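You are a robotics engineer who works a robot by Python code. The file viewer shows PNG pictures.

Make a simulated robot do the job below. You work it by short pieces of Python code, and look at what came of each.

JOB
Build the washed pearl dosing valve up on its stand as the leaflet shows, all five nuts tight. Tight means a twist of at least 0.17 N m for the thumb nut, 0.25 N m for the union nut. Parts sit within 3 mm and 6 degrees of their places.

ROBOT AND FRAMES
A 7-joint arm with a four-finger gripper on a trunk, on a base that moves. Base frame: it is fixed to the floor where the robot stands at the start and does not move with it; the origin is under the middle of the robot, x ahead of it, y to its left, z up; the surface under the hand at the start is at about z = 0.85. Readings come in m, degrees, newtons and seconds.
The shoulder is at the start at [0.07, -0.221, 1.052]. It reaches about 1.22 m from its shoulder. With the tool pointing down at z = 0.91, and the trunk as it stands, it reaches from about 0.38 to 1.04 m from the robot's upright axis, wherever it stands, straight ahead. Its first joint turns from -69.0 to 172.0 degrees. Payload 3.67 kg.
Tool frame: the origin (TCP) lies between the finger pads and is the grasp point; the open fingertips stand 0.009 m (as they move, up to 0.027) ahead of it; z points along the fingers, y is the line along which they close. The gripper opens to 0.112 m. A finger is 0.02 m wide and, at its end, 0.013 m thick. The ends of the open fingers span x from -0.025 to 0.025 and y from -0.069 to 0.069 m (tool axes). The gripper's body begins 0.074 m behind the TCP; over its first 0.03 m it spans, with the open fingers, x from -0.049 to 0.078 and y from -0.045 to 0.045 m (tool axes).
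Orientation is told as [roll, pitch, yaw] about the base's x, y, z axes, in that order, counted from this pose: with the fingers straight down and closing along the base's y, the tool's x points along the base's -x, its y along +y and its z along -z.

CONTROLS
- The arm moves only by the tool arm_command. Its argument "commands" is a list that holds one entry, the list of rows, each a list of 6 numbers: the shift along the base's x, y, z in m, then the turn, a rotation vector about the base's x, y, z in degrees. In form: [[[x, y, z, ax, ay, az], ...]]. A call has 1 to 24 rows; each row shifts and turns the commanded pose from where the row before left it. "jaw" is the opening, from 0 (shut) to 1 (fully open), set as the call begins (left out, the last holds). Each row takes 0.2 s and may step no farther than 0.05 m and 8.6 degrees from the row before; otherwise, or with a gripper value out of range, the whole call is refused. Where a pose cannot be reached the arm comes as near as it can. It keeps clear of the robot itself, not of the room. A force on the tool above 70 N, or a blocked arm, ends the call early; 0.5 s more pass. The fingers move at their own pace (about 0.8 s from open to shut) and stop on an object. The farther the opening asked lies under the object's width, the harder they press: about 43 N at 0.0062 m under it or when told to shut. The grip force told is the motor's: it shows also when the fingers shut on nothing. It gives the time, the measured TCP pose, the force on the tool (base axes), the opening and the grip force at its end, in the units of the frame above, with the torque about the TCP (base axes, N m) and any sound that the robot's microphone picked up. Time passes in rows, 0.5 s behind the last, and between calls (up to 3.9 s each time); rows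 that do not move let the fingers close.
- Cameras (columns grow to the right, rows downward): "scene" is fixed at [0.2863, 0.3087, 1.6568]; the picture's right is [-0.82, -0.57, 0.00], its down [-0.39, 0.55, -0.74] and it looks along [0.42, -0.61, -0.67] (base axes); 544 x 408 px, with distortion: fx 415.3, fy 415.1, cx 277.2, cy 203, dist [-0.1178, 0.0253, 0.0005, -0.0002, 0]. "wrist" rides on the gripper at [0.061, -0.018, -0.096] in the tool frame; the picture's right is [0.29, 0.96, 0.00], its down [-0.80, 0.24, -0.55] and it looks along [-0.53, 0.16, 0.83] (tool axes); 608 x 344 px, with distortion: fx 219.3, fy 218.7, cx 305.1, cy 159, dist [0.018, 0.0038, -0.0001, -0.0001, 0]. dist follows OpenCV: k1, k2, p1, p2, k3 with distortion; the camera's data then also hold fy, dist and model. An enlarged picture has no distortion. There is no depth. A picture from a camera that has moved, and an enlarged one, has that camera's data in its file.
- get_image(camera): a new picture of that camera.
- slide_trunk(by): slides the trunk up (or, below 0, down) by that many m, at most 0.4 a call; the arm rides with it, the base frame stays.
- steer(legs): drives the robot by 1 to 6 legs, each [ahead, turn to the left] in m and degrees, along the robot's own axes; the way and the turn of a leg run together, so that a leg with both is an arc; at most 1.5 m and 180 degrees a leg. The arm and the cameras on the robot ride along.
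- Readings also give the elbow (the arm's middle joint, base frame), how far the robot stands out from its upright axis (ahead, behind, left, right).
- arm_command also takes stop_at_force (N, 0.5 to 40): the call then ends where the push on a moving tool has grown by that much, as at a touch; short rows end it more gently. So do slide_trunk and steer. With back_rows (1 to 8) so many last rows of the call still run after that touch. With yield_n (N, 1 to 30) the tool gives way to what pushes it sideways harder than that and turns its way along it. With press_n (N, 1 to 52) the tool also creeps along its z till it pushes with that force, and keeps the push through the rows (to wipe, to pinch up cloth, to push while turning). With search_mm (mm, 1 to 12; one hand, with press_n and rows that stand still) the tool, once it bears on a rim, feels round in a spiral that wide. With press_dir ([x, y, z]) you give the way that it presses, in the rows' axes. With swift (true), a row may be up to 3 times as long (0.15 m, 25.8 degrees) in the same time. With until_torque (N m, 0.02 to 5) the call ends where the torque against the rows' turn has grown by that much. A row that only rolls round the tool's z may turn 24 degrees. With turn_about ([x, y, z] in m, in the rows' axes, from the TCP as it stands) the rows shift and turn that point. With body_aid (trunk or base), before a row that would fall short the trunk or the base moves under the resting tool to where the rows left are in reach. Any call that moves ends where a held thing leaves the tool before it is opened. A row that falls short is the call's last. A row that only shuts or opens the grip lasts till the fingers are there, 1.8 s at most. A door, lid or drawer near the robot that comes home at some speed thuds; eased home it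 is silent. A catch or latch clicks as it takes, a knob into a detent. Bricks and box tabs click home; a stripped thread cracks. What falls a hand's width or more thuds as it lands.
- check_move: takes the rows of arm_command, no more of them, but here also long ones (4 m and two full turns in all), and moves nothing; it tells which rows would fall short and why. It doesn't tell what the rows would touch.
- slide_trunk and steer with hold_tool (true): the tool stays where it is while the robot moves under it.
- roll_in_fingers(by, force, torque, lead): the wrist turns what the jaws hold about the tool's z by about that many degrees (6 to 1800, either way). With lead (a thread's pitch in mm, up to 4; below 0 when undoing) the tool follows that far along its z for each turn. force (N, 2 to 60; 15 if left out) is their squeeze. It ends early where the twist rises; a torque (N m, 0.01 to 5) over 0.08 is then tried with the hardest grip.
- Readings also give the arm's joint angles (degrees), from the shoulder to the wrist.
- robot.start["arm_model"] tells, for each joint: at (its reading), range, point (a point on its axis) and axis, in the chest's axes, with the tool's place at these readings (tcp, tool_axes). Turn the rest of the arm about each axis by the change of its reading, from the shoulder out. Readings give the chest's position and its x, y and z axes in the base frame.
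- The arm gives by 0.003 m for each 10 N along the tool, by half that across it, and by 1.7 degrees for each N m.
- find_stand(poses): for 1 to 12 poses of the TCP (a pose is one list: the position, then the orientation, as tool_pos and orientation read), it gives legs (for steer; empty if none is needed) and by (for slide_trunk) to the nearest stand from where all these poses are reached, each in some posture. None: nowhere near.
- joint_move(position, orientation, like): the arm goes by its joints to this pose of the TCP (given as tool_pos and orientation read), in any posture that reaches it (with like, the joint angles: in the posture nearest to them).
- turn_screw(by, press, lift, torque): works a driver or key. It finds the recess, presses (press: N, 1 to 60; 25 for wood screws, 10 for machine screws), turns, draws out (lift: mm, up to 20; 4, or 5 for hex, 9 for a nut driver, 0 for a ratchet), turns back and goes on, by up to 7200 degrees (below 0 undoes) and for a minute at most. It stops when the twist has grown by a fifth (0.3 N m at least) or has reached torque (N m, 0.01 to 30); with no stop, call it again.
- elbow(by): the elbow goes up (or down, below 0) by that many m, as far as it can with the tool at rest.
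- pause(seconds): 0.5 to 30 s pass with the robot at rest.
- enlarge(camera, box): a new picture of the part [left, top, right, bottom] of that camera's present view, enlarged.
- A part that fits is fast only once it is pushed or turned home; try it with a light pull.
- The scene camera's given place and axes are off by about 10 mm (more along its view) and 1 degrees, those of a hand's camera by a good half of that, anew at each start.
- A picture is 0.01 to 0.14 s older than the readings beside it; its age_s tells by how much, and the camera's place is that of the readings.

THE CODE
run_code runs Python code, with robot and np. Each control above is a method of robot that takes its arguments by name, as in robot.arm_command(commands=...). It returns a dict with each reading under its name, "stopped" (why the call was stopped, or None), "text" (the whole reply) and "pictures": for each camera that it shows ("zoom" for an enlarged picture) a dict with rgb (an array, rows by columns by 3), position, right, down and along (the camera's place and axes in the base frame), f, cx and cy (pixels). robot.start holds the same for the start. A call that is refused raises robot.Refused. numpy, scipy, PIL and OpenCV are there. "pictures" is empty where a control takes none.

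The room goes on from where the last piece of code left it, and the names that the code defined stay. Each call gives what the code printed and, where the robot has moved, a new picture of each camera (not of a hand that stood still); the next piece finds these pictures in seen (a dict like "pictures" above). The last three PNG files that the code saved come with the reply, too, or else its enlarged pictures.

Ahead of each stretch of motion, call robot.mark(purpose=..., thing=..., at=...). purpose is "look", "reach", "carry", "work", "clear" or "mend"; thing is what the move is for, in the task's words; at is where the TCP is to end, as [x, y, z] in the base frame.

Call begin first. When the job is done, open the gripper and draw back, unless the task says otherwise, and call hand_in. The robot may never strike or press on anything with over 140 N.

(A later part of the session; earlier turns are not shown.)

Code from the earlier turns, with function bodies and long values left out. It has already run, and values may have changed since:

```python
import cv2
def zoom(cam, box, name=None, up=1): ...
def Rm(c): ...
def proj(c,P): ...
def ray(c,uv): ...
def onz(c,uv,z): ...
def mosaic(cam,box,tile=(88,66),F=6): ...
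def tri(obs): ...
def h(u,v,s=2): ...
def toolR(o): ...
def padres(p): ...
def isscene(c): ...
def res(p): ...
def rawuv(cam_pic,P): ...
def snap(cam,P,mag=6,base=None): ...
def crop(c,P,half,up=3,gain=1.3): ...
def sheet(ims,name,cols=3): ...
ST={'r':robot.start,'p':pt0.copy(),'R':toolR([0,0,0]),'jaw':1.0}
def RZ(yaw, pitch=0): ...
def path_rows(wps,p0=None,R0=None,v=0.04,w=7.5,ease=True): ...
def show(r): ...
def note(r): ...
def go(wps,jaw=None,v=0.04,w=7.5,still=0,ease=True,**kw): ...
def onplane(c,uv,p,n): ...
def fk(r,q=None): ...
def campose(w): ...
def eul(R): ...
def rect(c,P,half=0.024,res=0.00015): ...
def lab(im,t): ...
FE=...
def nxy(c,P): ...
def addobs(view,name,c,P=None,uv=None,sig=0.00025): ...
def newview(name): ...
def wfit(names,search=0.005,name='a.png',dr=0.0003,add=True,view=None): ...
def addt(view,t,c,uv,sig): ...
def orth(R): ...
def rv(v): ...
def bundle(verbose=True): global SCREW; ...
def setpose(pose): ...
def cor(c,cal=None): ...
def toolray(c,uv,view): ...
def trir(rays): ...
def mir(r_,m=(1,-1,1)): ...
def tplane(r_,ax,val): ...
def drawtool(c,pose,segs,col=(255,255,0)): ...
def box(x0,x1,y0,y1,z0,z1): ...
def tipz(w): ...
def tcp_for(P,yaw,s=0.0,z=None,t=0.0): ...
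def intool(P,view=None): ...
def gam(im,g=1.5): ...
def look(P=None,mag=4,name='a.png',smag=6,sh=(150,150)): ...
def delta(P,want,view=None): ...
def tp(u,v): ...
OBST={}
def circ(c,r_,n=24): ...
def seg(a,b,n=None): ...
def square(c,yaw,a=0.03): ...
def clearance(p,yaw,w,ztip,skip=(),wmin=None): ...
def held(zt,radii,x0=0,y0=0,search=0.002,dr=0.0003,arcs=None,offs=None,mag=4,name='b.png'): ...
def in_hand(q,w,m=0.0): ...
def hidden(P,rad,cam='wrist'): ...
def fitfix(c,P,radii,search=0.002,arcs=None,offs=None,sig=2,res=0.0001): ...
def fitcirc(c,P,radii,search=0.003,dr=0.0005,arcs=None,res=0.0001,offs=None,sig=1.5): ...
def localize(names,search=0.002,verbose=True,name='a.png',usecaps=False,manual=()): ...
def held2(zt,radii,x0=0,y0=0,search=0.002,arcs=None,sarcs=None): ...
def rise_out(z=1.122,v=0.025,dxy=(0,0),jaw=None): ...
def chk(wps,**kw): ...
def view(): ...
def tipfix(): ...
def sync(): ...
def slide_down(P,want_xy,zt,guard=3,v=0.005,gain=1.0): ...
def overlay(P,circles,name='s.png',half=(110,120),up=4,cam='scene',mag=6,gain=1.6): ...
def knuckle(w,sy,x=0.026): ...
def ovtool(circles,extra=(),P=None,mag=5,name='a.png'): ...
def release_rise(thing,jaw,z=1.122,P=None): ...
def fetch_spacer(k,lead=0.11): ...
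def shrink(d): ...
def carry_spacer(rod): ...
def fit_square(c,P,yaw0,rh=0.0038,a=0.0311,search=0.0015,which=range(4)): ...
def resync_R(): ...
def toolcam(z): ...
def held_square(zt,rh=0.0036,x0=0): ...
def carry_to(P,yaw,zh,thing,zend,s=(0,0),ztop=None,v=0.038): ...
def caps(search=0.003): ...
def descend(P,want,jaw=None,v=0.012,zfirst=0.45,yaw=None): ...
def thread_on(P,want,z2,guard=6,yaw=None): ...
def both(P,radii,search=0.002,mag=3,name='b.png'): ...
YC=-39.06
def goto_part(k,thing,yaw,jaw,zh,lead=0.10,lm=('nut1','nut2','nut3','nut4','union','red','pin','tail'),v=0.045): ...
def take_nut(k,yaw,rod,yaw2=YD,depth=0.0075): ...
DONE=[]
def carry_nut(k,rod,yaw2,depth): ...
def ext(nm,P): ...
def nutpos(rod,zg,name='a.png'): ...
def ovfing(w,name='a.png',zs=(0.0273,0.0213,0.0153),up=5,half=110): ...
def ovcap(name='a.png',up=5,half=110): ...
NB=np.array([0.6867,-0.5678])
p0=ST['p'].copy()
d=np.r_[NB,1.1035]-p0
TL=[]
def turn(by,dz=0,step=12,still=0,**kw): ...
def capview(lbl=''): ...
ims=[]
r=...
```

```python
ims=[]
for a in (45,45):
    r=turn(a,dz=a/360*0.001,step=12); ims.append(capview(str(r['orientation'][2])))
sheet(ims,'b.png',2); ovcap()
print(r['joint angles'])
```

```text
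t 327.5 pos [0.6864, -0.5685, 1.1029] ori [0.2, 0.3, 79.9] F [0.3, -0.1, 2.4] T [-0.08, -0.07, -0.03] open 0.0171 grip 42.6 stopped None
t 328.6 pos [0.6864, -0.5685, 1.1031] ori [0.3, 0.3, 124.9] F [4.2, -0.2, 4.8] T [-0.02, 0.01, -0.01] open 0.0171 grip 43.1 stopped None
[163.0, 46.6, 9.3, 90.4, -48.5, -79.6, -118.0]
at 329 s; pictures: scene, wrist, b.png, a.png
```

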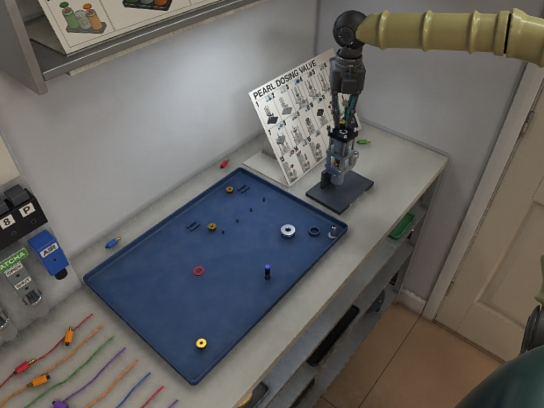

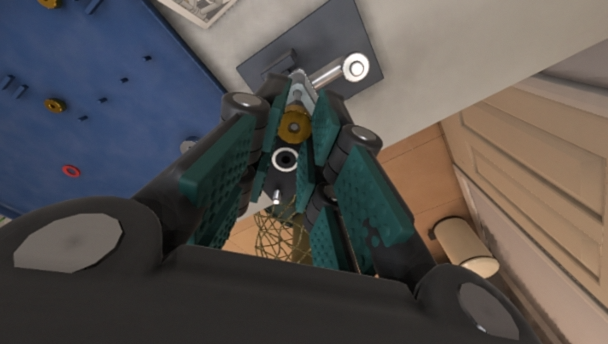

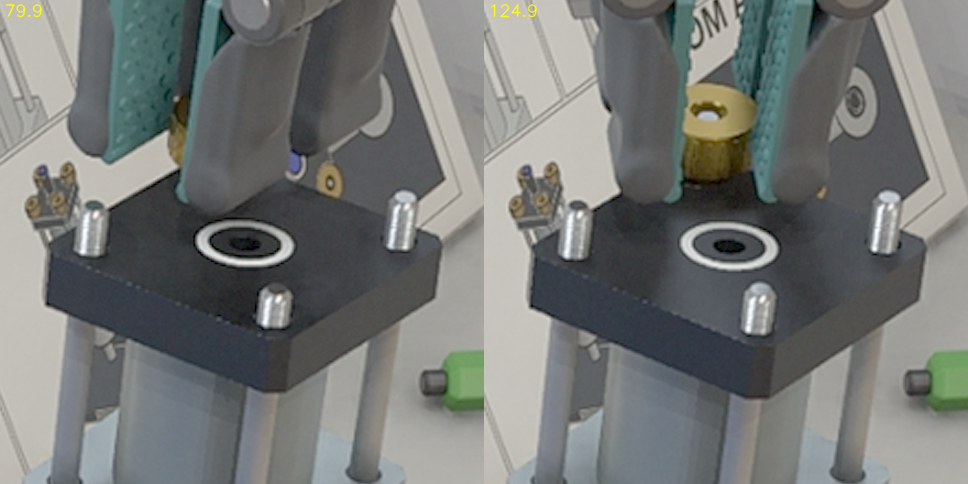

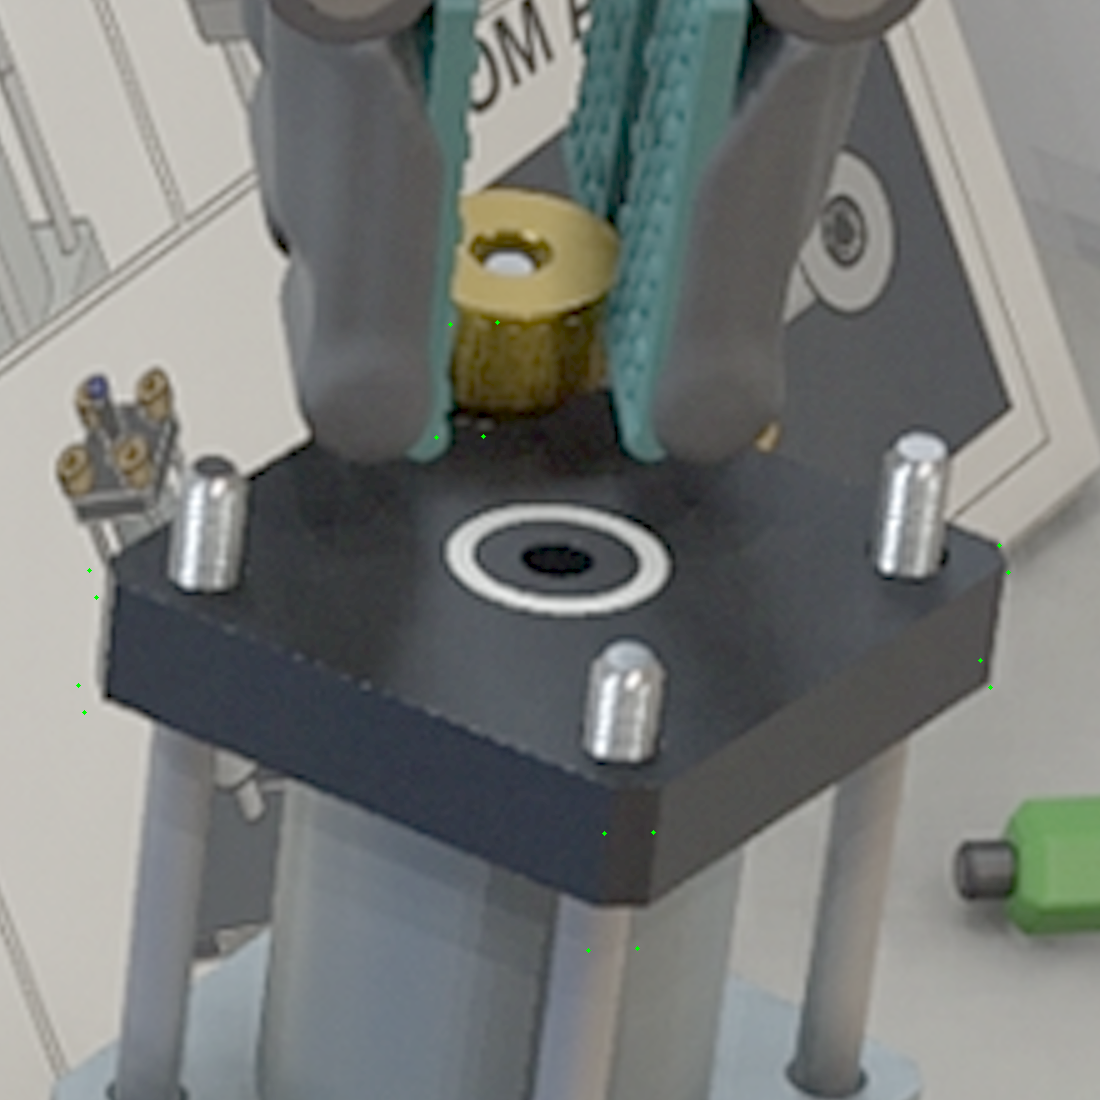

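```python
print(ST['r']["joints allow a turn about the tool's z of"])
r=turn(50,dz=0.00014,step=12); ovcap(); print(r['joint angles'])
```

```text
[360.0, -60.0]
t 330.0 pos [0.6867, -0.5668, 1.105] ori [0.0, 0.3, 174.8] F [2.1, 0.9, 3.2] T [0.02, 0.0, -0.02] open 0.0171 grip 42.6 stopped None
[157.9, 57.2, 25.1, 90.5, -60.0, -88.9, -161.1]
at 330 s; pictures: scene, wrist, a.png
```

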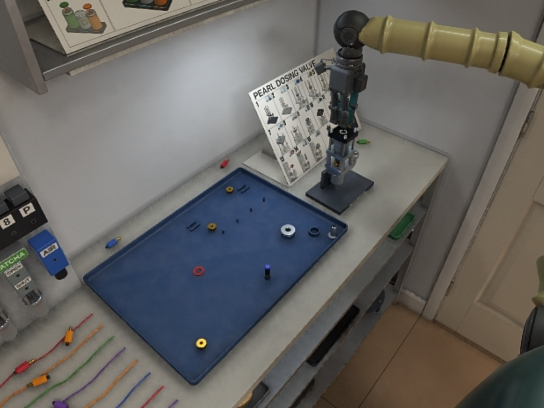

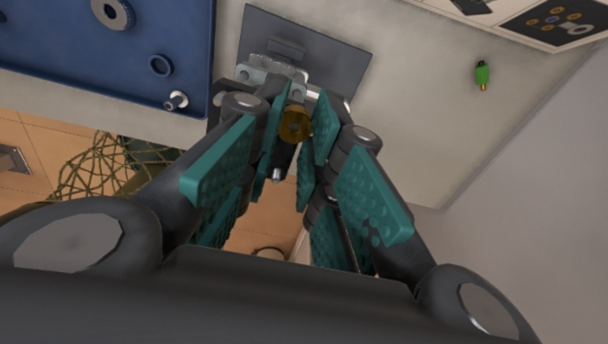

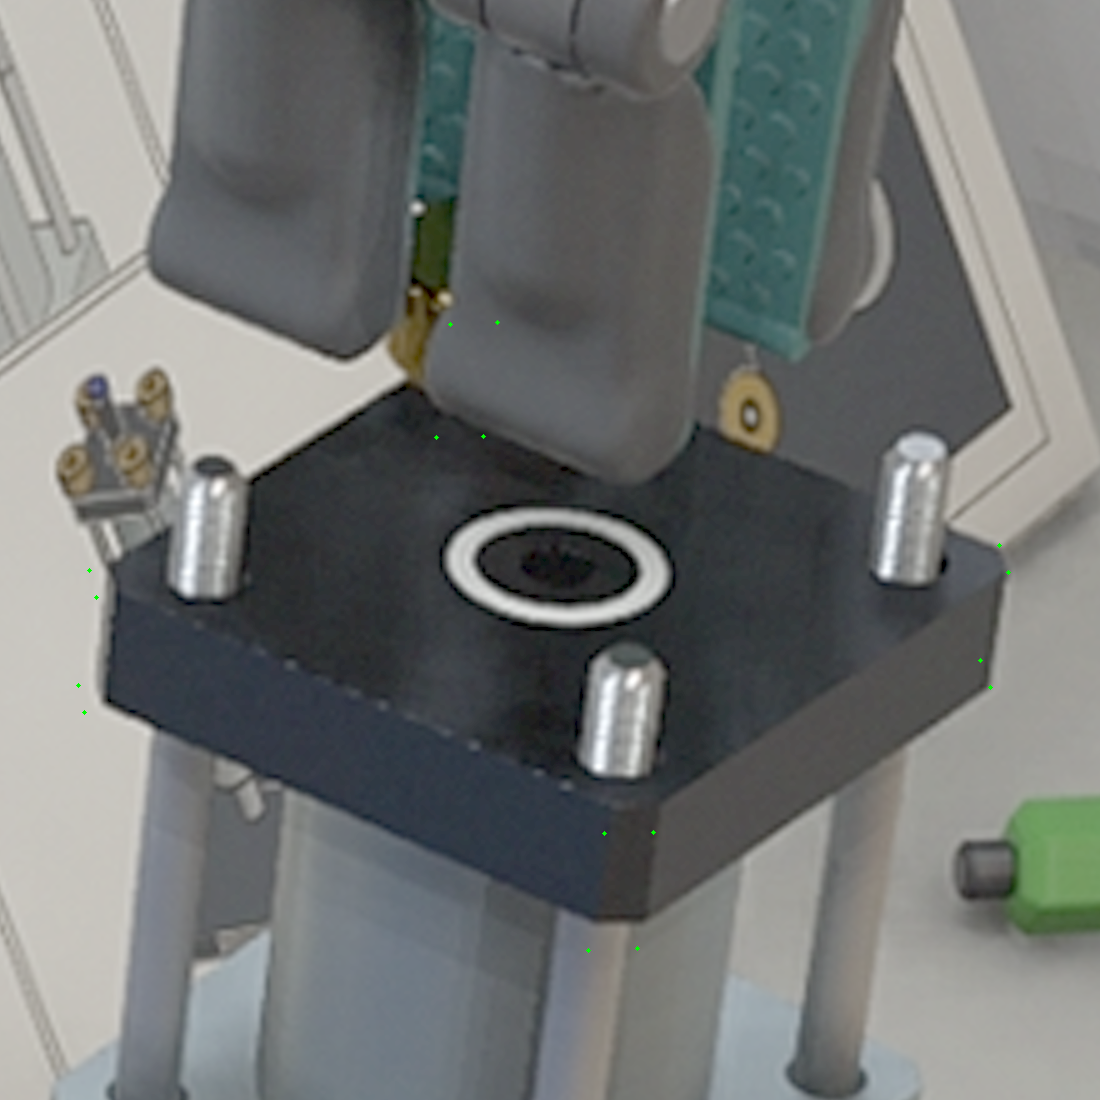

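```python
print(ST['r']['text'])
for yaw in (83,128,38,-7):
    print(yaw,[ (k,clearance(FE[k][0],yaw,0.030,0.859,skip=(k,))) for k in('nut1','nut2','nut4')])
```

```text
t: 330.0
tool_pos: [0.6867, -0.5668, 1.105]
orientation: [0.0, 0.3, 174.8]
ft_force: [2.1, 0.9, 3.2]
torque: [0.02, 0.0, -0.02]
opening: 0.0171
gripper_force: 42.6
joint angles: [157.9, 57.2, 25.1, 90.5, -60.0, -88.9, -161.1]
elbow: [0.2113, -0.6519, 1.3139]
joints allow a turn about the tool's z of: [360.0, -10.0]
trunk travel left (down, up): [-0.502, 0.338]
robot x, y, heading: [-0.0009, -0.0001, -0.4]
stands out: [0.775, 0.28, 0.3, 0.741]
chest position: [0.0011, -0.0002, 1.0541]
chest axes: [[1.0, 0.0, -0.0002], [0.0, 1.0, 0.0006], [0.0002, -0.0006, 1.0]]
83 [('nut1', [(np.float64(0.0), 'rail2'), (np.float64(0.7), 'rail3'), (np.float64(14.3), 'rim')]), ('nut2', [(np.float64(0.7), 'pegsp4'), (np.float64(8.4), 'rail1'), (np.float64(24.1), 'rail0')]), ('nut4', [(np.float64(26.0), 'rim'), (np.float64(191.5), 'pin'), (np.float64(284.7), 'pegsp4')])]
128 [('nut1', [(np.float64(0.0), 'rail2'), (np.float64(5.3), 'rail3'), (np.float64(5.6), 'rim')]), ('nut2', [(np.float64(0.0), 'pegsp4'), (np.float64(5.9), 'rail1'), (np.float64(17.8), 'rail0')]), ('nut4', [(np.float64(17.6), 'rim'), (np.float64(180.1), 'pin'), (np.float64(295.4), 'pegsp4')])]
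38 [('nut1', [(np.float64(0.0), 'rail2'), (np.float64(5.8), 'rim'), (np.float64(8.3), 'rail3')]), ('nut2', [(np.float64(1.2), 'pegsp4'), (np.float64(8.9), 'rail1'), (np.float64(20.5), 'rail0')]), ('nut4', [(np.float64(17.8), 'rim'), (np.float64(179.6), 'pin'), (np.float64(292.5), 'pegsp4')])]
-7 [('nut1', [(np.float64(0.0), 'rail2'), (np.float64(3.7), 'rail3'), (np.float64(17.2), 'rim')]), ('nut2', [(np.float64(3.7), 'pegsp4'), (np.float64(11.4), 'rail1'), (np.float64(27.1), 'rail0')]), ('nut4', [(np.float64(28.8), 'rim'), (np.float64(188.5), 'pin'), (np.float64(284.3), 'pegsp4')])]
at 330 s; pictures: none, as the robot has not moved
```

```python
for k in ('rail0','rail1','rail2','rail3','pegsp4'): print(k,OBST[k][0].min(0),OBST[k][0].max(0),OBST[k][1],len(OBST[k][0]))
ims=[]
for k in('nut2','nut1'):
    P=FE[k][0]; z=snap('scene',P,mag=6); c=crop(z,P,170,up=2.3,gain=2.2); im=c['rgb'].copy()
    for kk,(pts,zt_) in OBST.items():
        if np.linalg.norm(pts-P[:2],axis=1).min()<0.08 and kk!='rim':
            for u in proj(c,np.c_[pts,np.full(len(pts),zt_)]): cv2.circle(im,tuple(np.int32(np.round(u))),1,(0,255,0),-1)
    ims.append(im)
sheet(ims,'a.png',2)
for k in('nut2','nut1'):
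    print(k,[(y,clearance(FE[k][0],y,0.026,0.8595,skip=(k,))[0]) for y in range(-90,91,10)])
```

```text
rail0 [ 0.921  -0.2223] [ 0.9264 -0.1897] 0.86 18
rail1 [ 0.9055 -0.2212] [ 0.9092 -0.1873] 0.86 19
rail2 [ 0.9059 -0.4217] [ 0.9102 -0.3885] 0.86 18
rail3 [ 0.8897 -0.4202] [ 0.8938 -0.3859] 0.86 19
pegsp4 [ 0.8312 -0.237 ] [ 0.8372 -0.231 ] 0.866 24
nut2 [(-90, (np.float64(3.6), 'pegsp4')), (-80, (np.float64(4.1), 'pegsp4')), (-70, (np.float64(3.6), 'pegsp4')), (-60, (np.float64(2.1), 'pegsp4')), (-50, (np.float64(0.0), 'pegsp4')), (-40, (np.float64(0.0), 'pegsp4')), (-30, (np.float64(0.0), 'pegsp4')), (-20, (np.float64(0.6), 'pegsp4')), (-10, (np.float64(3.1), 'pegsp4')), (0, (np.float64(4.6), 'pegsp4')), (10, (np.float64(5.1), 'pegsp4')), (20, (np.float64(4.6), 'pegsp4')), (30, (np.float64(3.1), 'pegsp4')), (40, (np.float64(0.6), 'pegsp4')), (50, (np.float64(0.0), 'pegsp4')), (60, (np.float64(0.0), 'pegsp4')), (70, (np.float64(0.0), 'pegsp4')), (80, (np.float64(2.1), 'pegsp4')), (90, (np.float64(3.6), 'pegsp4'))]
nut1 [(-90, (np.float64(0.0), 'rail2')), (-80, (np.float64(0.0), 'rail2')), (-70, (np.float64(0.0), 'rail2')), (-60, (np.float64(0.0), 'rail2')), (-50, (np.float64(0.0), 'rail2')), (-40, (np.float64(0.0), 'rail2')), (-30, (np.float64(0.0), 'rail2')), (-20, (np.float64(0.0), 'rail2')), (-10, (np.float64(0.0), 'rail2')), (0, (np.float64(0.0), 'rail2')), (10, (np.float64(0.0), 'rail2')), (20, (np.float64(0.0), 'rail2')), (30, (np.float64(0.0), 'rail2')), (40, (np.float64(0.0), 'rail2')), (50, (np.float64(0.0), 'rail2')), (60, (np.float64(0.0), 'rail2')), (70, (np.float64(0.0), 'rail2')), (80, (np.float64(0.0), 'rail2')), (90, (np.float64(0.0), 'rail2'))]
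at 330 s; pictures: a.png
```

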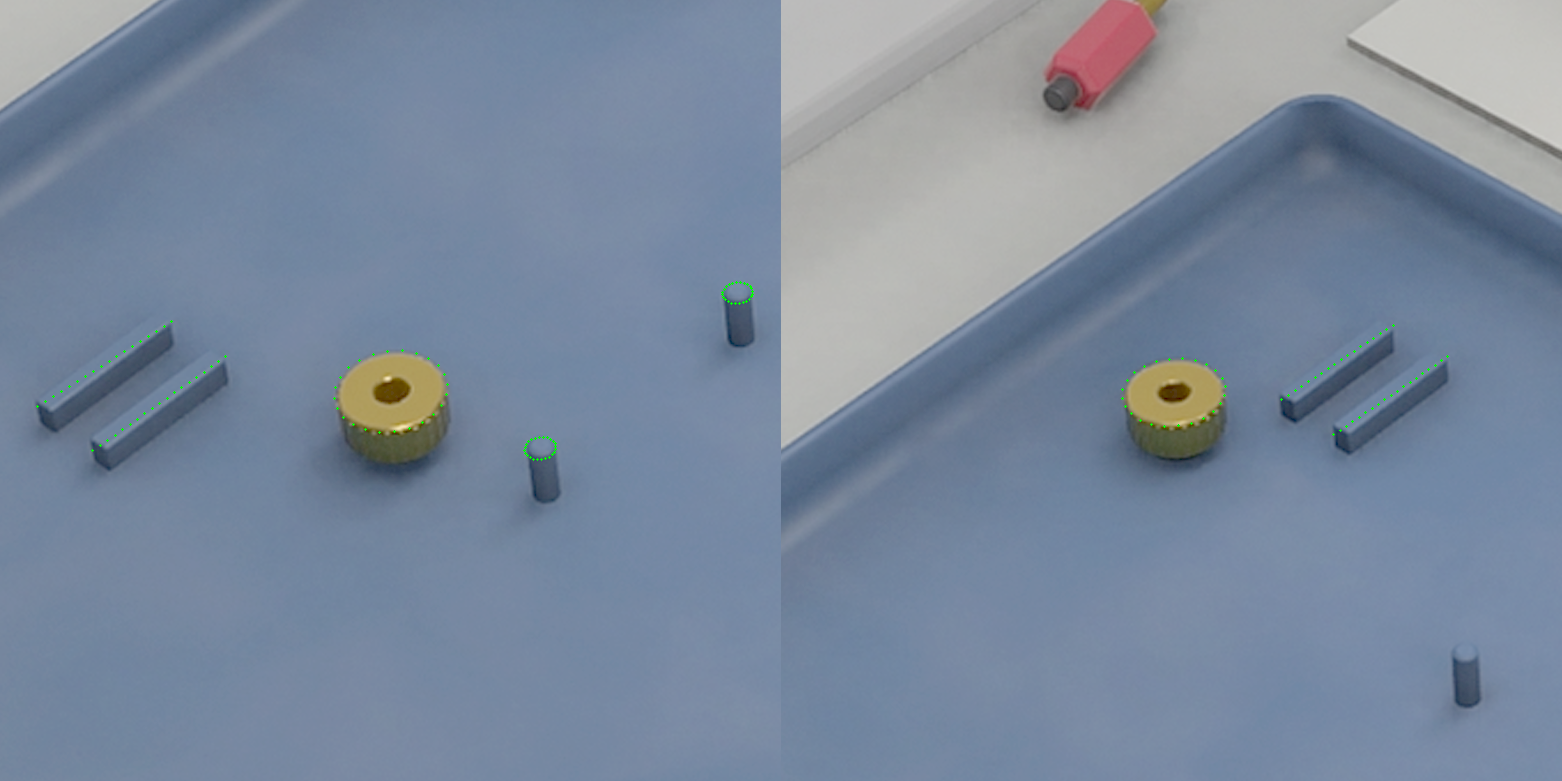

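```python
DONE.append('rodB')
def leave_for(k,thing,left,yaw,jaw_open,jaw,zh,rise=0.022,lead=0.09,v=0.045,lm=('nut1','nut2','nut3','nut4','union','red','pin','tail')):
    pb=FE[k][0].copy(); p0=np.array(ST['r']['tool_pos']); ST['p']=p0.copy(); y0=eul(ST['R'])[2]
    y0=y0+360*round((YC[0]-y0)/360)
    robot.mark(purpose='clear',thing=left,at=[float(p0[0]),float(p0[1]),float(p0[2]+rise)])
    if jaw_open is not None: go([(p0,None)],jaw=jaw_open)
    robot.mark(purpose='reach',thing=thing,at=[float(pb[0]),float(pb[1]),float(pb[2]+0.02)])
    u=np.r_[(pb-p0)[:2],0]; u/=np.linalg.norm(u)
    wps=[(p0+[0,0,rise],None),(p0+lead*u+[0,0,rise+0.004],RZ(y0+0.25*(yaw-y0))),(np.r_[pb[:2],zh+0.09]-0.06*u,RZ(y0+0.85*(yaw-y0))),(np.r_[pb[:2],zh+0.028]-0.008*u,RZ(yaw)),([pb[0],pb[1],zh],None)]
    assert chk(wps+[([pb[0],pb[1],zh-0.03],None)],v=v,w=8.3); go(wps,v=v,w=8.3,jaw=jaw,still=1); YC[0]=yaw
    view(); localize([x for x in lm if x in OBST],search=0.003,usecaps=True)
    q=intool(FE[k][0]); print(k,q*1000); return q
YC=[174.8]
q=leave_for('nut2','thumb nut','thumb nut',100,0.026,None,0.908)
print(ST['r']['joint angles'],ST['r']['elbow'])
ovtool([(0,0,0.0105,q[2])],[(FE['nut2'][0],0.0101)],name='b.png',mag=3)
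```

```text
t 331.2 pos [0.6872, -0.5686, 1.103] ori [-0.1, 0.2, 174.5] F [1.0, -0.8, -0.4] T [0.02, -0.02, 0.0] open 0.0258 grip 0.0 stopped None
13 every row is in reach
t 334.6 pos [0.8682, -0.2276, 0.9066] ori [-0.1, -0.2, 100.3] F [-0.6, -0.2, -1.0] T [0.0, 0.01, 0.01] open 0.0258 grip 0.0 stopped None
pose [ 0.8671 -0.2283  0.9059] [ -0.13  -0.21 100.31] true-cmd [-0.1 -0.  -2.1] true-read [-1.1 -0.7 -0.7] res {'nut2': 0.4, 'capL': 1.1, 'capR': 0.1}
nut2 [ 0.1269 -0.0613 38.8777]
[129.6, 21.2, 27.3, 82.5, -39.9, -60.1, -74.7] [0.4698, -0.3927, 1.3411]
at 335 s; pictures: scene, wrist, a.png, b.png
```

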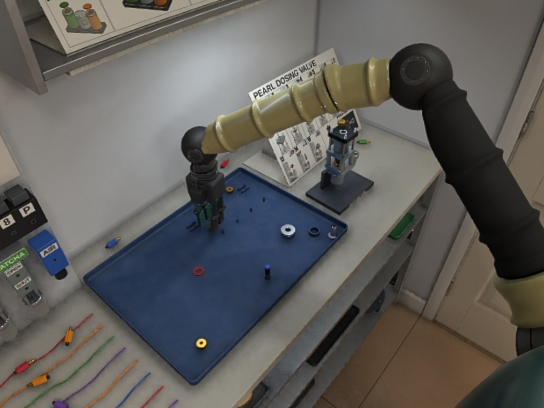

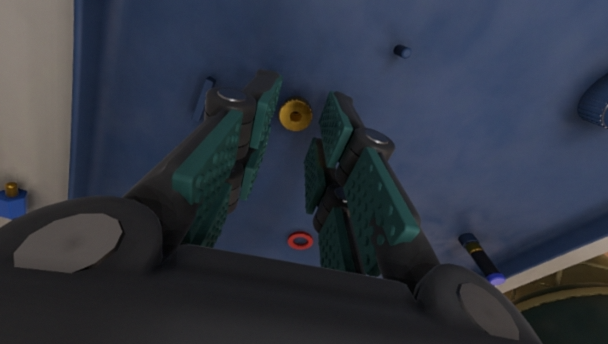

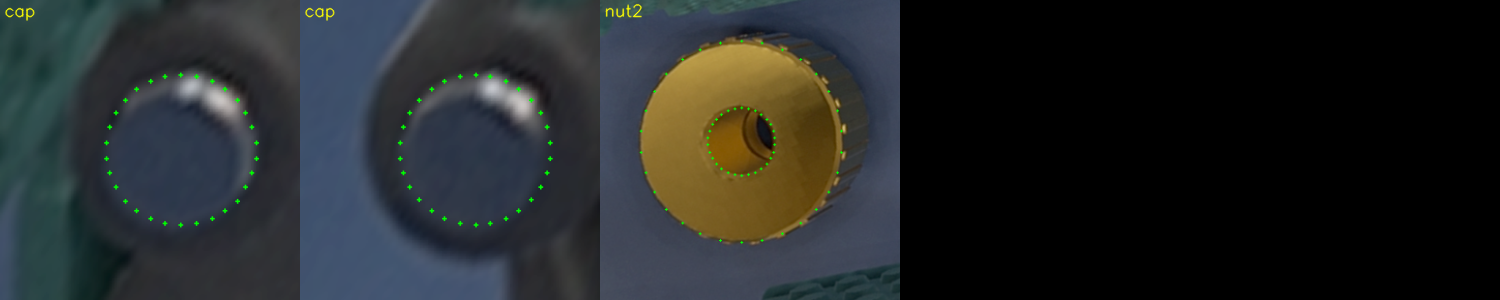

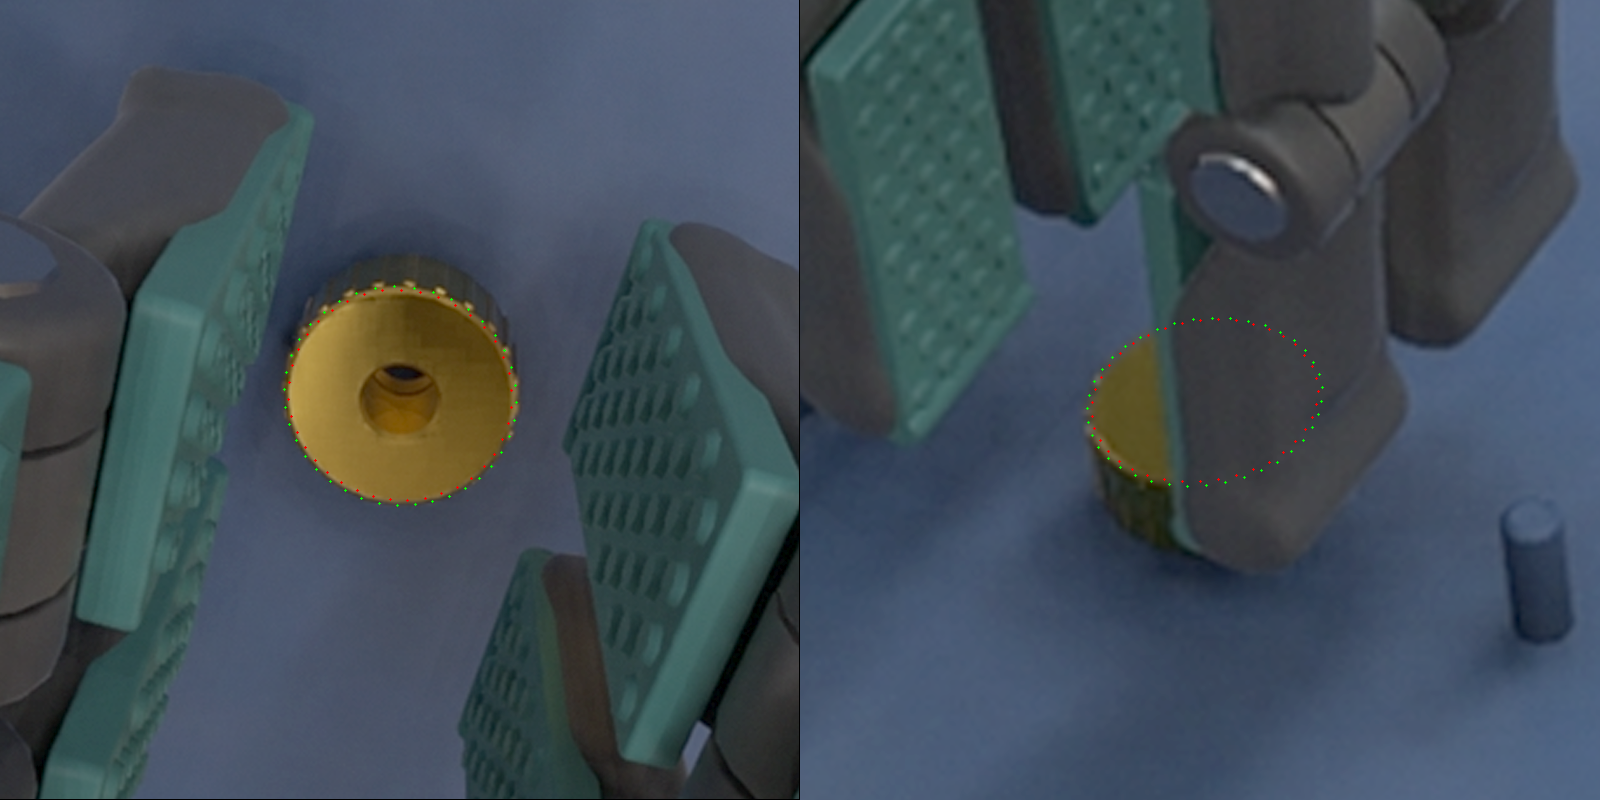

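```python
def grab_nut(k,yaw,depth):
    r=descend(FE[k][0],[0,0,0.0272-depth],yaw=yaw)
    r=go([(ST['p'],None)],jaw=0.0135,still=1)
    view(); H=held(0.0272-depth,[0.0101,0.0037],dr=0.0002,name=None)
    assert r['gripper_force']>6 and r['opening']>0.0155 and abs(H[0])<0.002
grab_nut('nut2',100,0.007)
zt=carry_nut('nut2','rodC',100,0.007)
```

```text
shift [  0.1122  -0.0402 -18.6779]
t 335.6 pos [0.8671, -0.2268, 0.887] ori [0.1, 0.3, 99.8] F [0.1, -0.1, 0.3] T [0.02, 0.01, -0.01] open 0.0258 grip 0.0 stopped None
t 336.5 pos [0.867, -0.2282, 0.8877] ori [0.1, 0.3, 99.8] F [0.4, -0.3, -0.2] T [0.03, 0.0, 0.02] open 0.0175 grip 21.9 stopped None
held at [-0.1121 -0.0527 20.2   ] [10.1582  3.6897]
14 every row is in reach
t 340.0 pos [0.648, -0.5191, 1.1212] ori [0.1, 0.3, 99.8] F [-0.4, 0.2, -1.0] T [0.02, -0.02, 0.0] open 0.0173 grip 21.9 stopped None
pose [ 0.6477 -0.5182  1.1227] [ 0.01  0.68 99.95] true-cmd [-0.8  0.6  2.1] true-read [-0.3  0.9  1.5] res {'rodA': 0.7, 'rodD': 1.1, 'captop': 3.6, 'nut1': 2.0, 'red': 1.0, 'capL': 2.0, 'capR': 0.2}
held at [ 0.2515 -0.0599 20.2   ] [10.4008  3.3928]
rodC [ 0.2531 -0.6494 41.5365] top 0.020715669822820616
at 340 s; pictures: scene, wrist, a.png, b.png
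```

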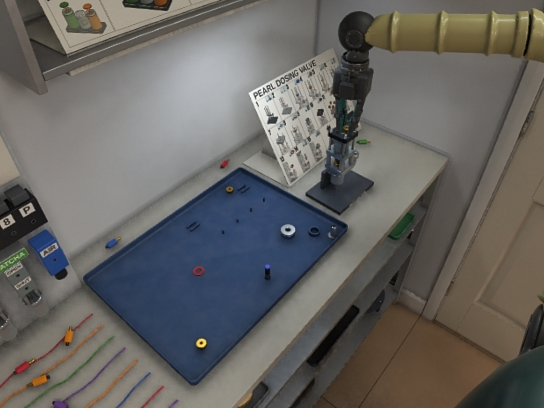

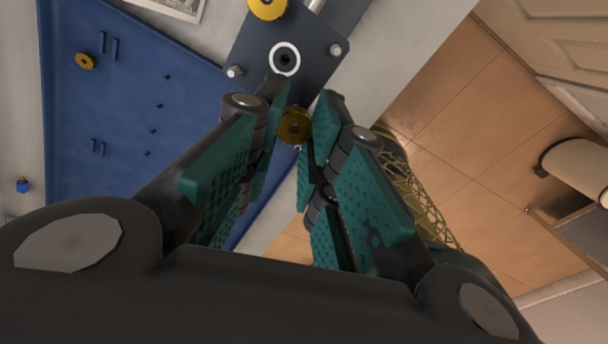

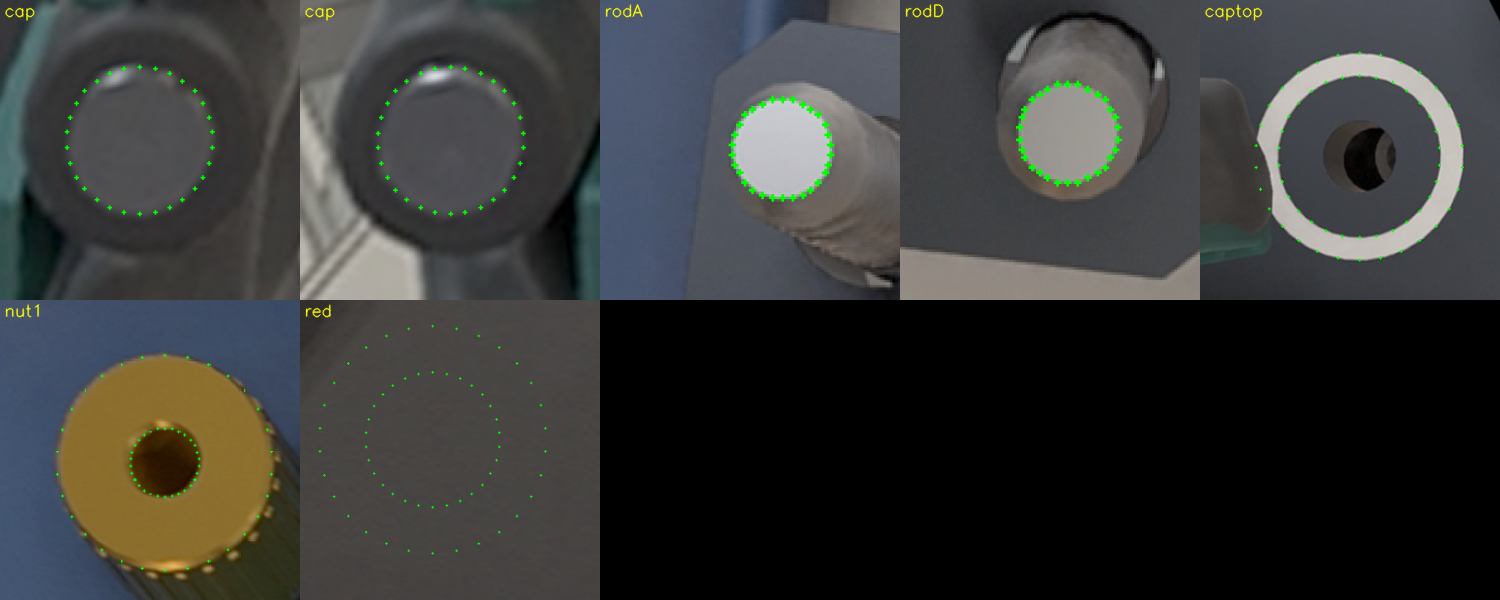

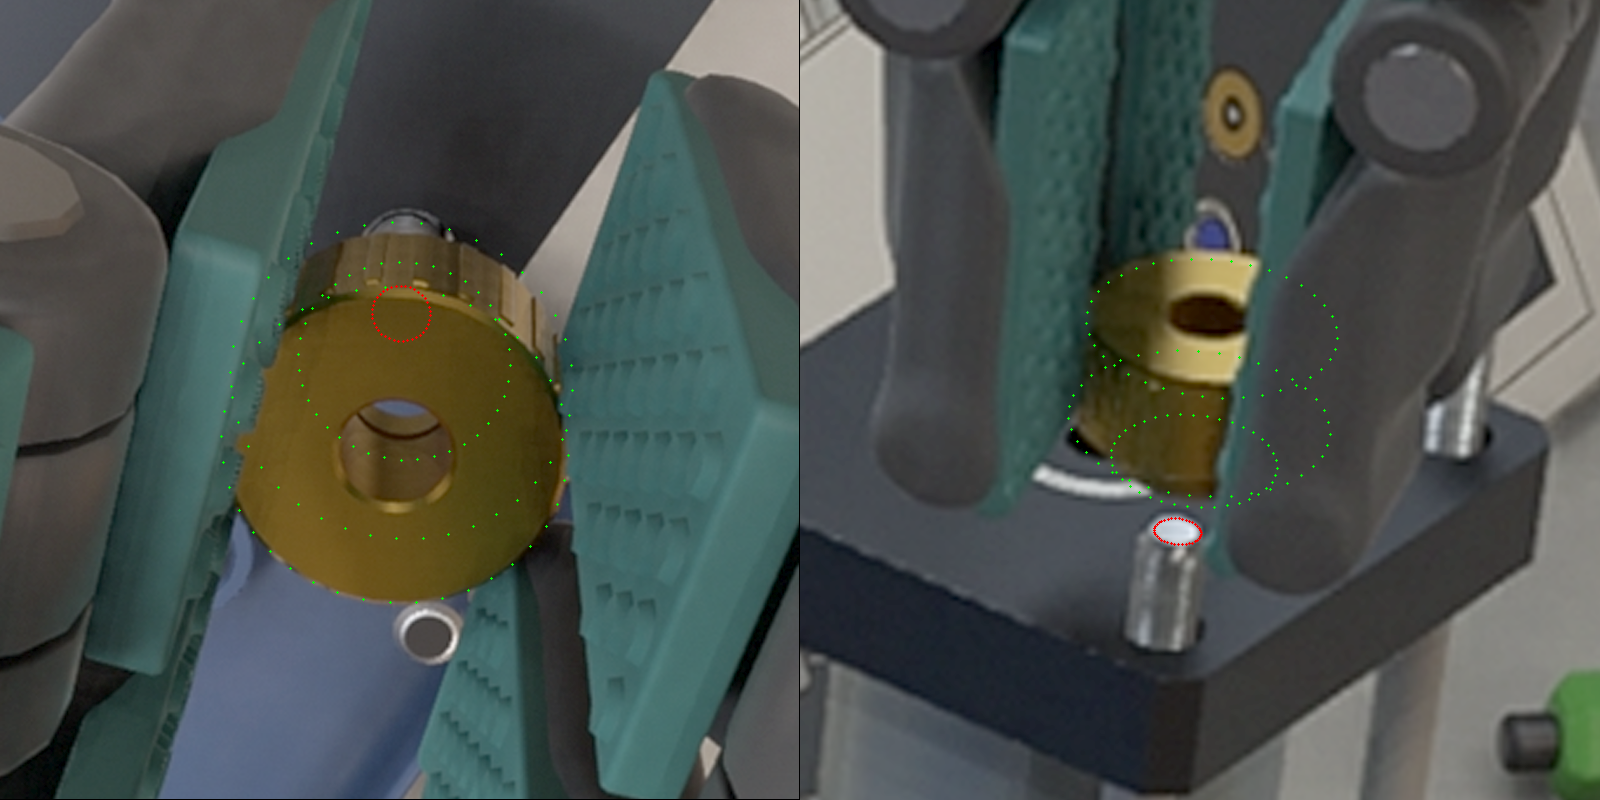

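```python
localize(['rodA','rodD','nut1'],usecaps=True,name=None)
P=FE['captop'][0]; zw=snap('wrist',P,mag=4); Qw,rw,o1=fitcirc(zw,P,FE['captop'][1],search=0.002,dr=0.0001,sig=2); print('captop',Qw, (Qw-P)*1000)
FE['captop'][0]=Qw
print(intool(FE['rodC'][0])*1000)
robot.mark(purpose='carry',thing='thumb nut',at=[float(FE['rodC'][0][0]),float(FE['rodC'][0][1]),1.106])
r=thread_on(FE['rodC'][0],[0,0],1.1045,guard=4)
view(); localize(['rodA','rodD','captop','nut1'],usecaps=True,name=None)
H=held(zt,[0.0101,0.0037],dr=0.0002,name=None)
print('rodC',intool(FE['rodC'][0])*1000)
ovtool([(0,0,0.0101,zt)],[(FE['rodC'][0],0.002)],name='b.png',mag=4)
print(r["joints allow a turn about the tool's z of"],r['joint angles'])
```

```text
pose [ 0.6477 -0.5183  1.1224] [ 0.04  0.31 99.76] true-cmd [-0.7  0.5  1.8] true-read [-0.3  0.8  1.2] res {'rodA': 0.5, 'rodD': 0.8, 'nut1': 0.2, 'capL': 1.9, 'capR': 0.5}
captop [ 0.6674 -0.5434  1.0691] [-0.8728  0.1312  0.    ]
[ 0.3982 -0.6665 41.2924]
need [ 0.7243 -0.2794  0.    ] shift [ 0.4201 -0.1621  0.    ]
t 342.1 pos [0.6493, -0.5188, 1.1054] ori [0.2, 0.5, 99.8] F [-3.7, 0.2, -1.6] T [0.01, 0.02, 0.03] open 0.0173 grip 21.7 stopped stopped in row 7: the force on the tool changed by as much as was asked; the commanded pose now lies on the row's line, as far along as the tool got
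pose [ 0.6485 -0.5185  1.1057] [ 0.13  0.43 99.86] true-cmd [-0.8  0.3  0.3] true-read [-0.8  0.3  0.3] res {'rodA': 0.1, 'rodD': 0.6, 'nut1': 0.5, 'capL': 1.9, 'capR': 0.6}
held at [-0.006   0.0244 20.7157] [10.4434  3.4147]
rodC [ 0.0969  0.0924 24.5475]
[330.0, -90.0] [167.8, 47.7, 10.0, 99.0, -50.0, -79.6, -86.1]
at 342 s; pictures: scene, wrist, b.png
```

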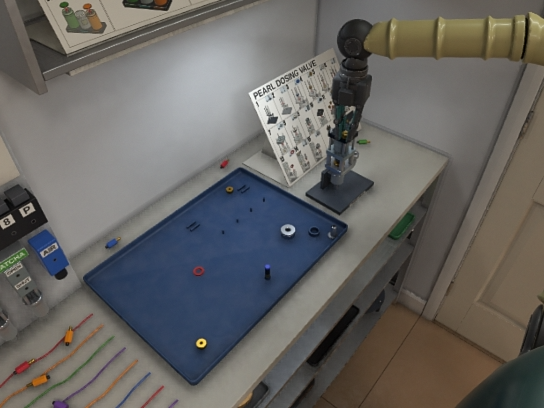

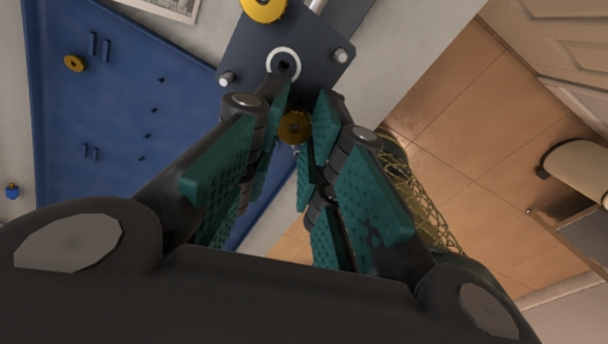

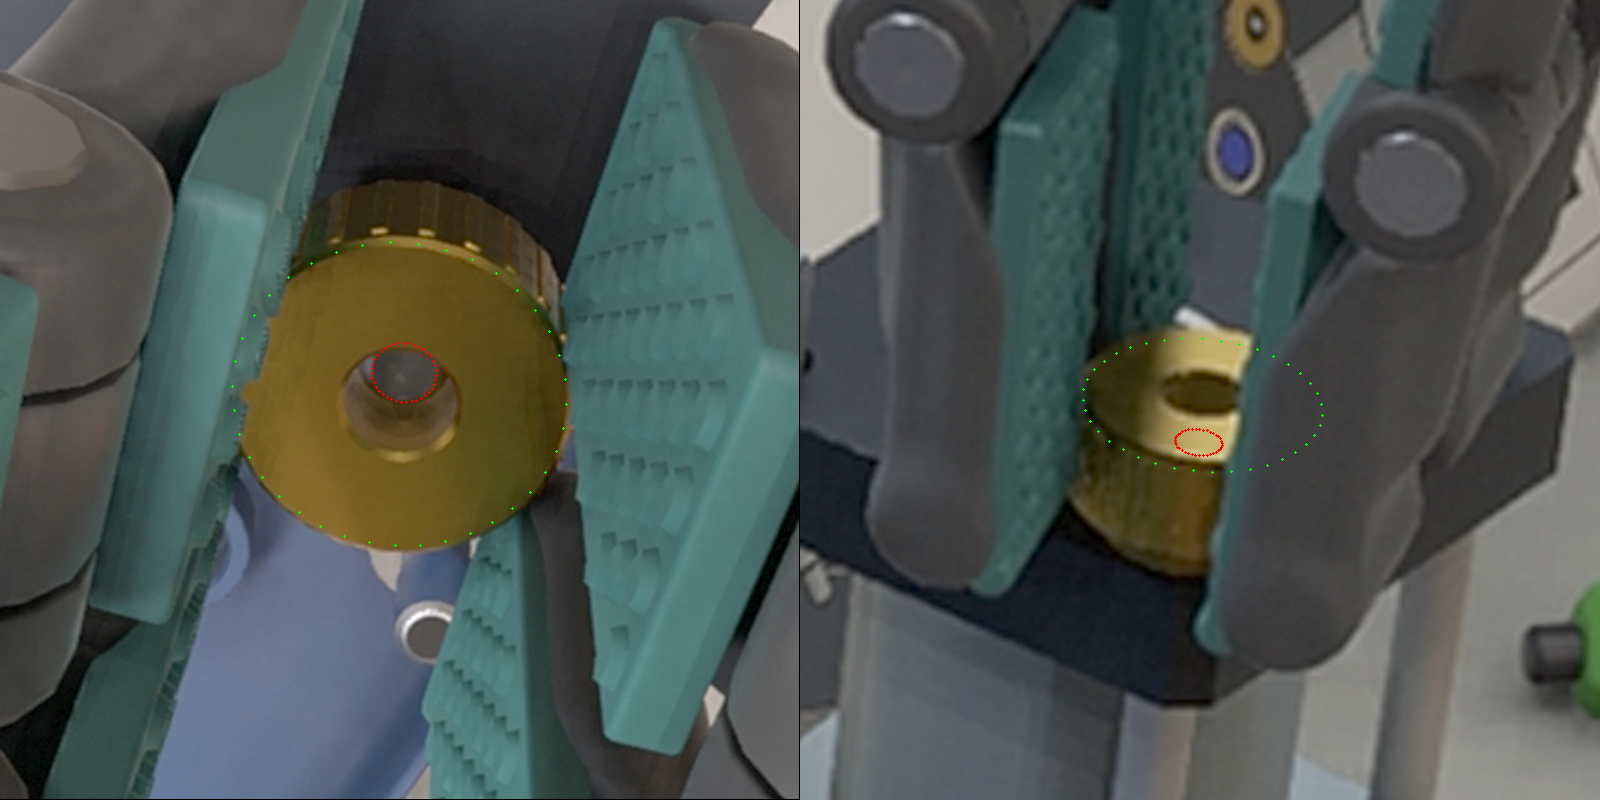

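```python
def roll(by,dz=0,step=18,pre=0,jaw=None,shift=(0,0),post=0,ease=True,**kw):
    """turn about the vertical; by<0 tightens. pre still rows let the fingers move first"""
    n=int(np.ceil(abs(by)/step+(1 if ease else 0))); wt=np.ones(n)
    if ease and n>=3: wt[0]=0.55; wt[-1]=0.45
    wt/=wt.sum(); R=ST['R']; ax=-R[:,2]
    rows=[[0]*6]*pre
    if np.any(shift): rows=rows+[[float(shift[0]),float(shift[1]),0,0,0,0]]
    rows+=[list(map(float,np.r_[0,0,dz*w,ax*by*w])) for w in wt]+[[0]*6]*post
    if jaw is not None: kw['jaw']=float(jaw/0.1124); ST['jaw']=jaw
    y0=YC[0]; r=robot.arm_command(commands=[rows],**kw); y=r['orientation'][2]
    if r['stopped']:
        dy=(y-y0+(1 if by>0 else -1)*5)%(360*np.sign(by))-np.sign(by)*5
        YC[0]=y0+dy; ST['R']=rv(np.radians(ax*dy))@R; ST['p']=ST['p']+[shift[0],shift[1],dz*dy/by]
    else: YC[0]=y0+by; ST['R']=rv(np.radians(ax*by))@R; ST['p']=ST['p']+[shift[0],shift[1],dz]
    note(r); show(r); TL.append((r['t'],YC[0],r['torque'][2],r['ft_force'])); return r
YC[0]=99.8; ST['R']=RZ(99.8)
robot.mark(purpose='work',thing='thumb nut',at=[0.6485,-0.5187,1.103])
TURN=0
for i in range(3):
    y0=YC[0]
    r=roll(-270,dz=-0.00075,pre=0 if i==0 else 2,jaw=None if i==0 else 0.0135,shift=(-0.0004,0) if i==0 else (0,0),until_torque=0.15); TURN+=y0-YC[0]
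    print(r['joint angles'],r['elbow'])
    if r['stopped']: break
    r=roll(270,step=22,pre=2,jaw=0.026)
print(TURN)
view(); localize(['rodA','rodD','captop','nut1'],usecaps=True,name=None)
T=nutpos('rodC',1.0835,name='b.png'); ovcap()
```

```text
t 345.9 pos [0.6484, -0.5192, 1.1056] ori [0.3, 0.7, -170.4] F [1.1, -1.7, 2.5] T [-0.02, -0.01, 0.01] open 0.0173 grip 21.6 stopped None
[151.8, -6.3, -42.9, 99.6, 26.1, -64.4, 121.1] [0.3391, -0.1897, 1.5]
t 349.7 pos [0.6485, -0.519, 1.1028] ori [0.0, 0.2, 99.9] F [-0.8, 0.3, -0.4] T [0.02, 0.0, 0.02] open 0.0257 grip 0.0 stopped None
t 353.9 pos [0.6491, -0.5202, 1.1007] ori [0.0, 0.5, -170.2] F [-0.1, -1.9, 0.8] T [0.05, -0.08, 0.03] open 0.0169 grip 20.4 stopped None
[152.2, -5.6, -42.0, 99.5, 25.1, -64.3, 121.7] [0.3367, -0.1976, 1.5002]
t 357.9 pos [0.6487, -0.5188, 1.1017] ori [0.1, 0.2, 99.9] F [0.0, 0.0, -0.5] T [-0.02, -0.02, 0.0] open 0.0259 grip 0.1 stopped None
t 362.1 pos [0.6481, -0.5187, 1.1015] ori [-0.2, 0.5, -170.4] F [-0.3, 1.5, 3.1] T [-0.06, 0.16, 0.01] open 0.0167 grip 19.9 stopped None
[152.0, -5.6, -42.1, 99.4, 25.2, -64.3, 121.9] [0.3374, -0.1946, 1.4989]
t 366.0 pos [0.6481, -0.5182, 1.1019] ori [-0.1, 0.3, 100.0] F [0.3, -0.2, 1.3] T [-0.03, 0.01, -0.04] open 0.0259 grip 0.0 stopped None
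810.0
pose [ 0.6476 -0.5185  1.1015] [-0.2   0.29 99.96] true-cmd [-1.3  0.3 -1.6] true-read [-0.5 -0.3 -0.4] res {'rodD': 0.3, 'captop': 0.8, 'nut1': 0.3, 'capL': 0.3, 'capR': 1.4}
nut top [ 0.6486 -0.5192  1.0835] [0.0678 0.0678] wrist [ 0.0002 -0.0003  0.    ] scene [ 0.0003 -0.0003  0.    ]
at 366 s; pictures: scene, wrist, b.png, a.png
```

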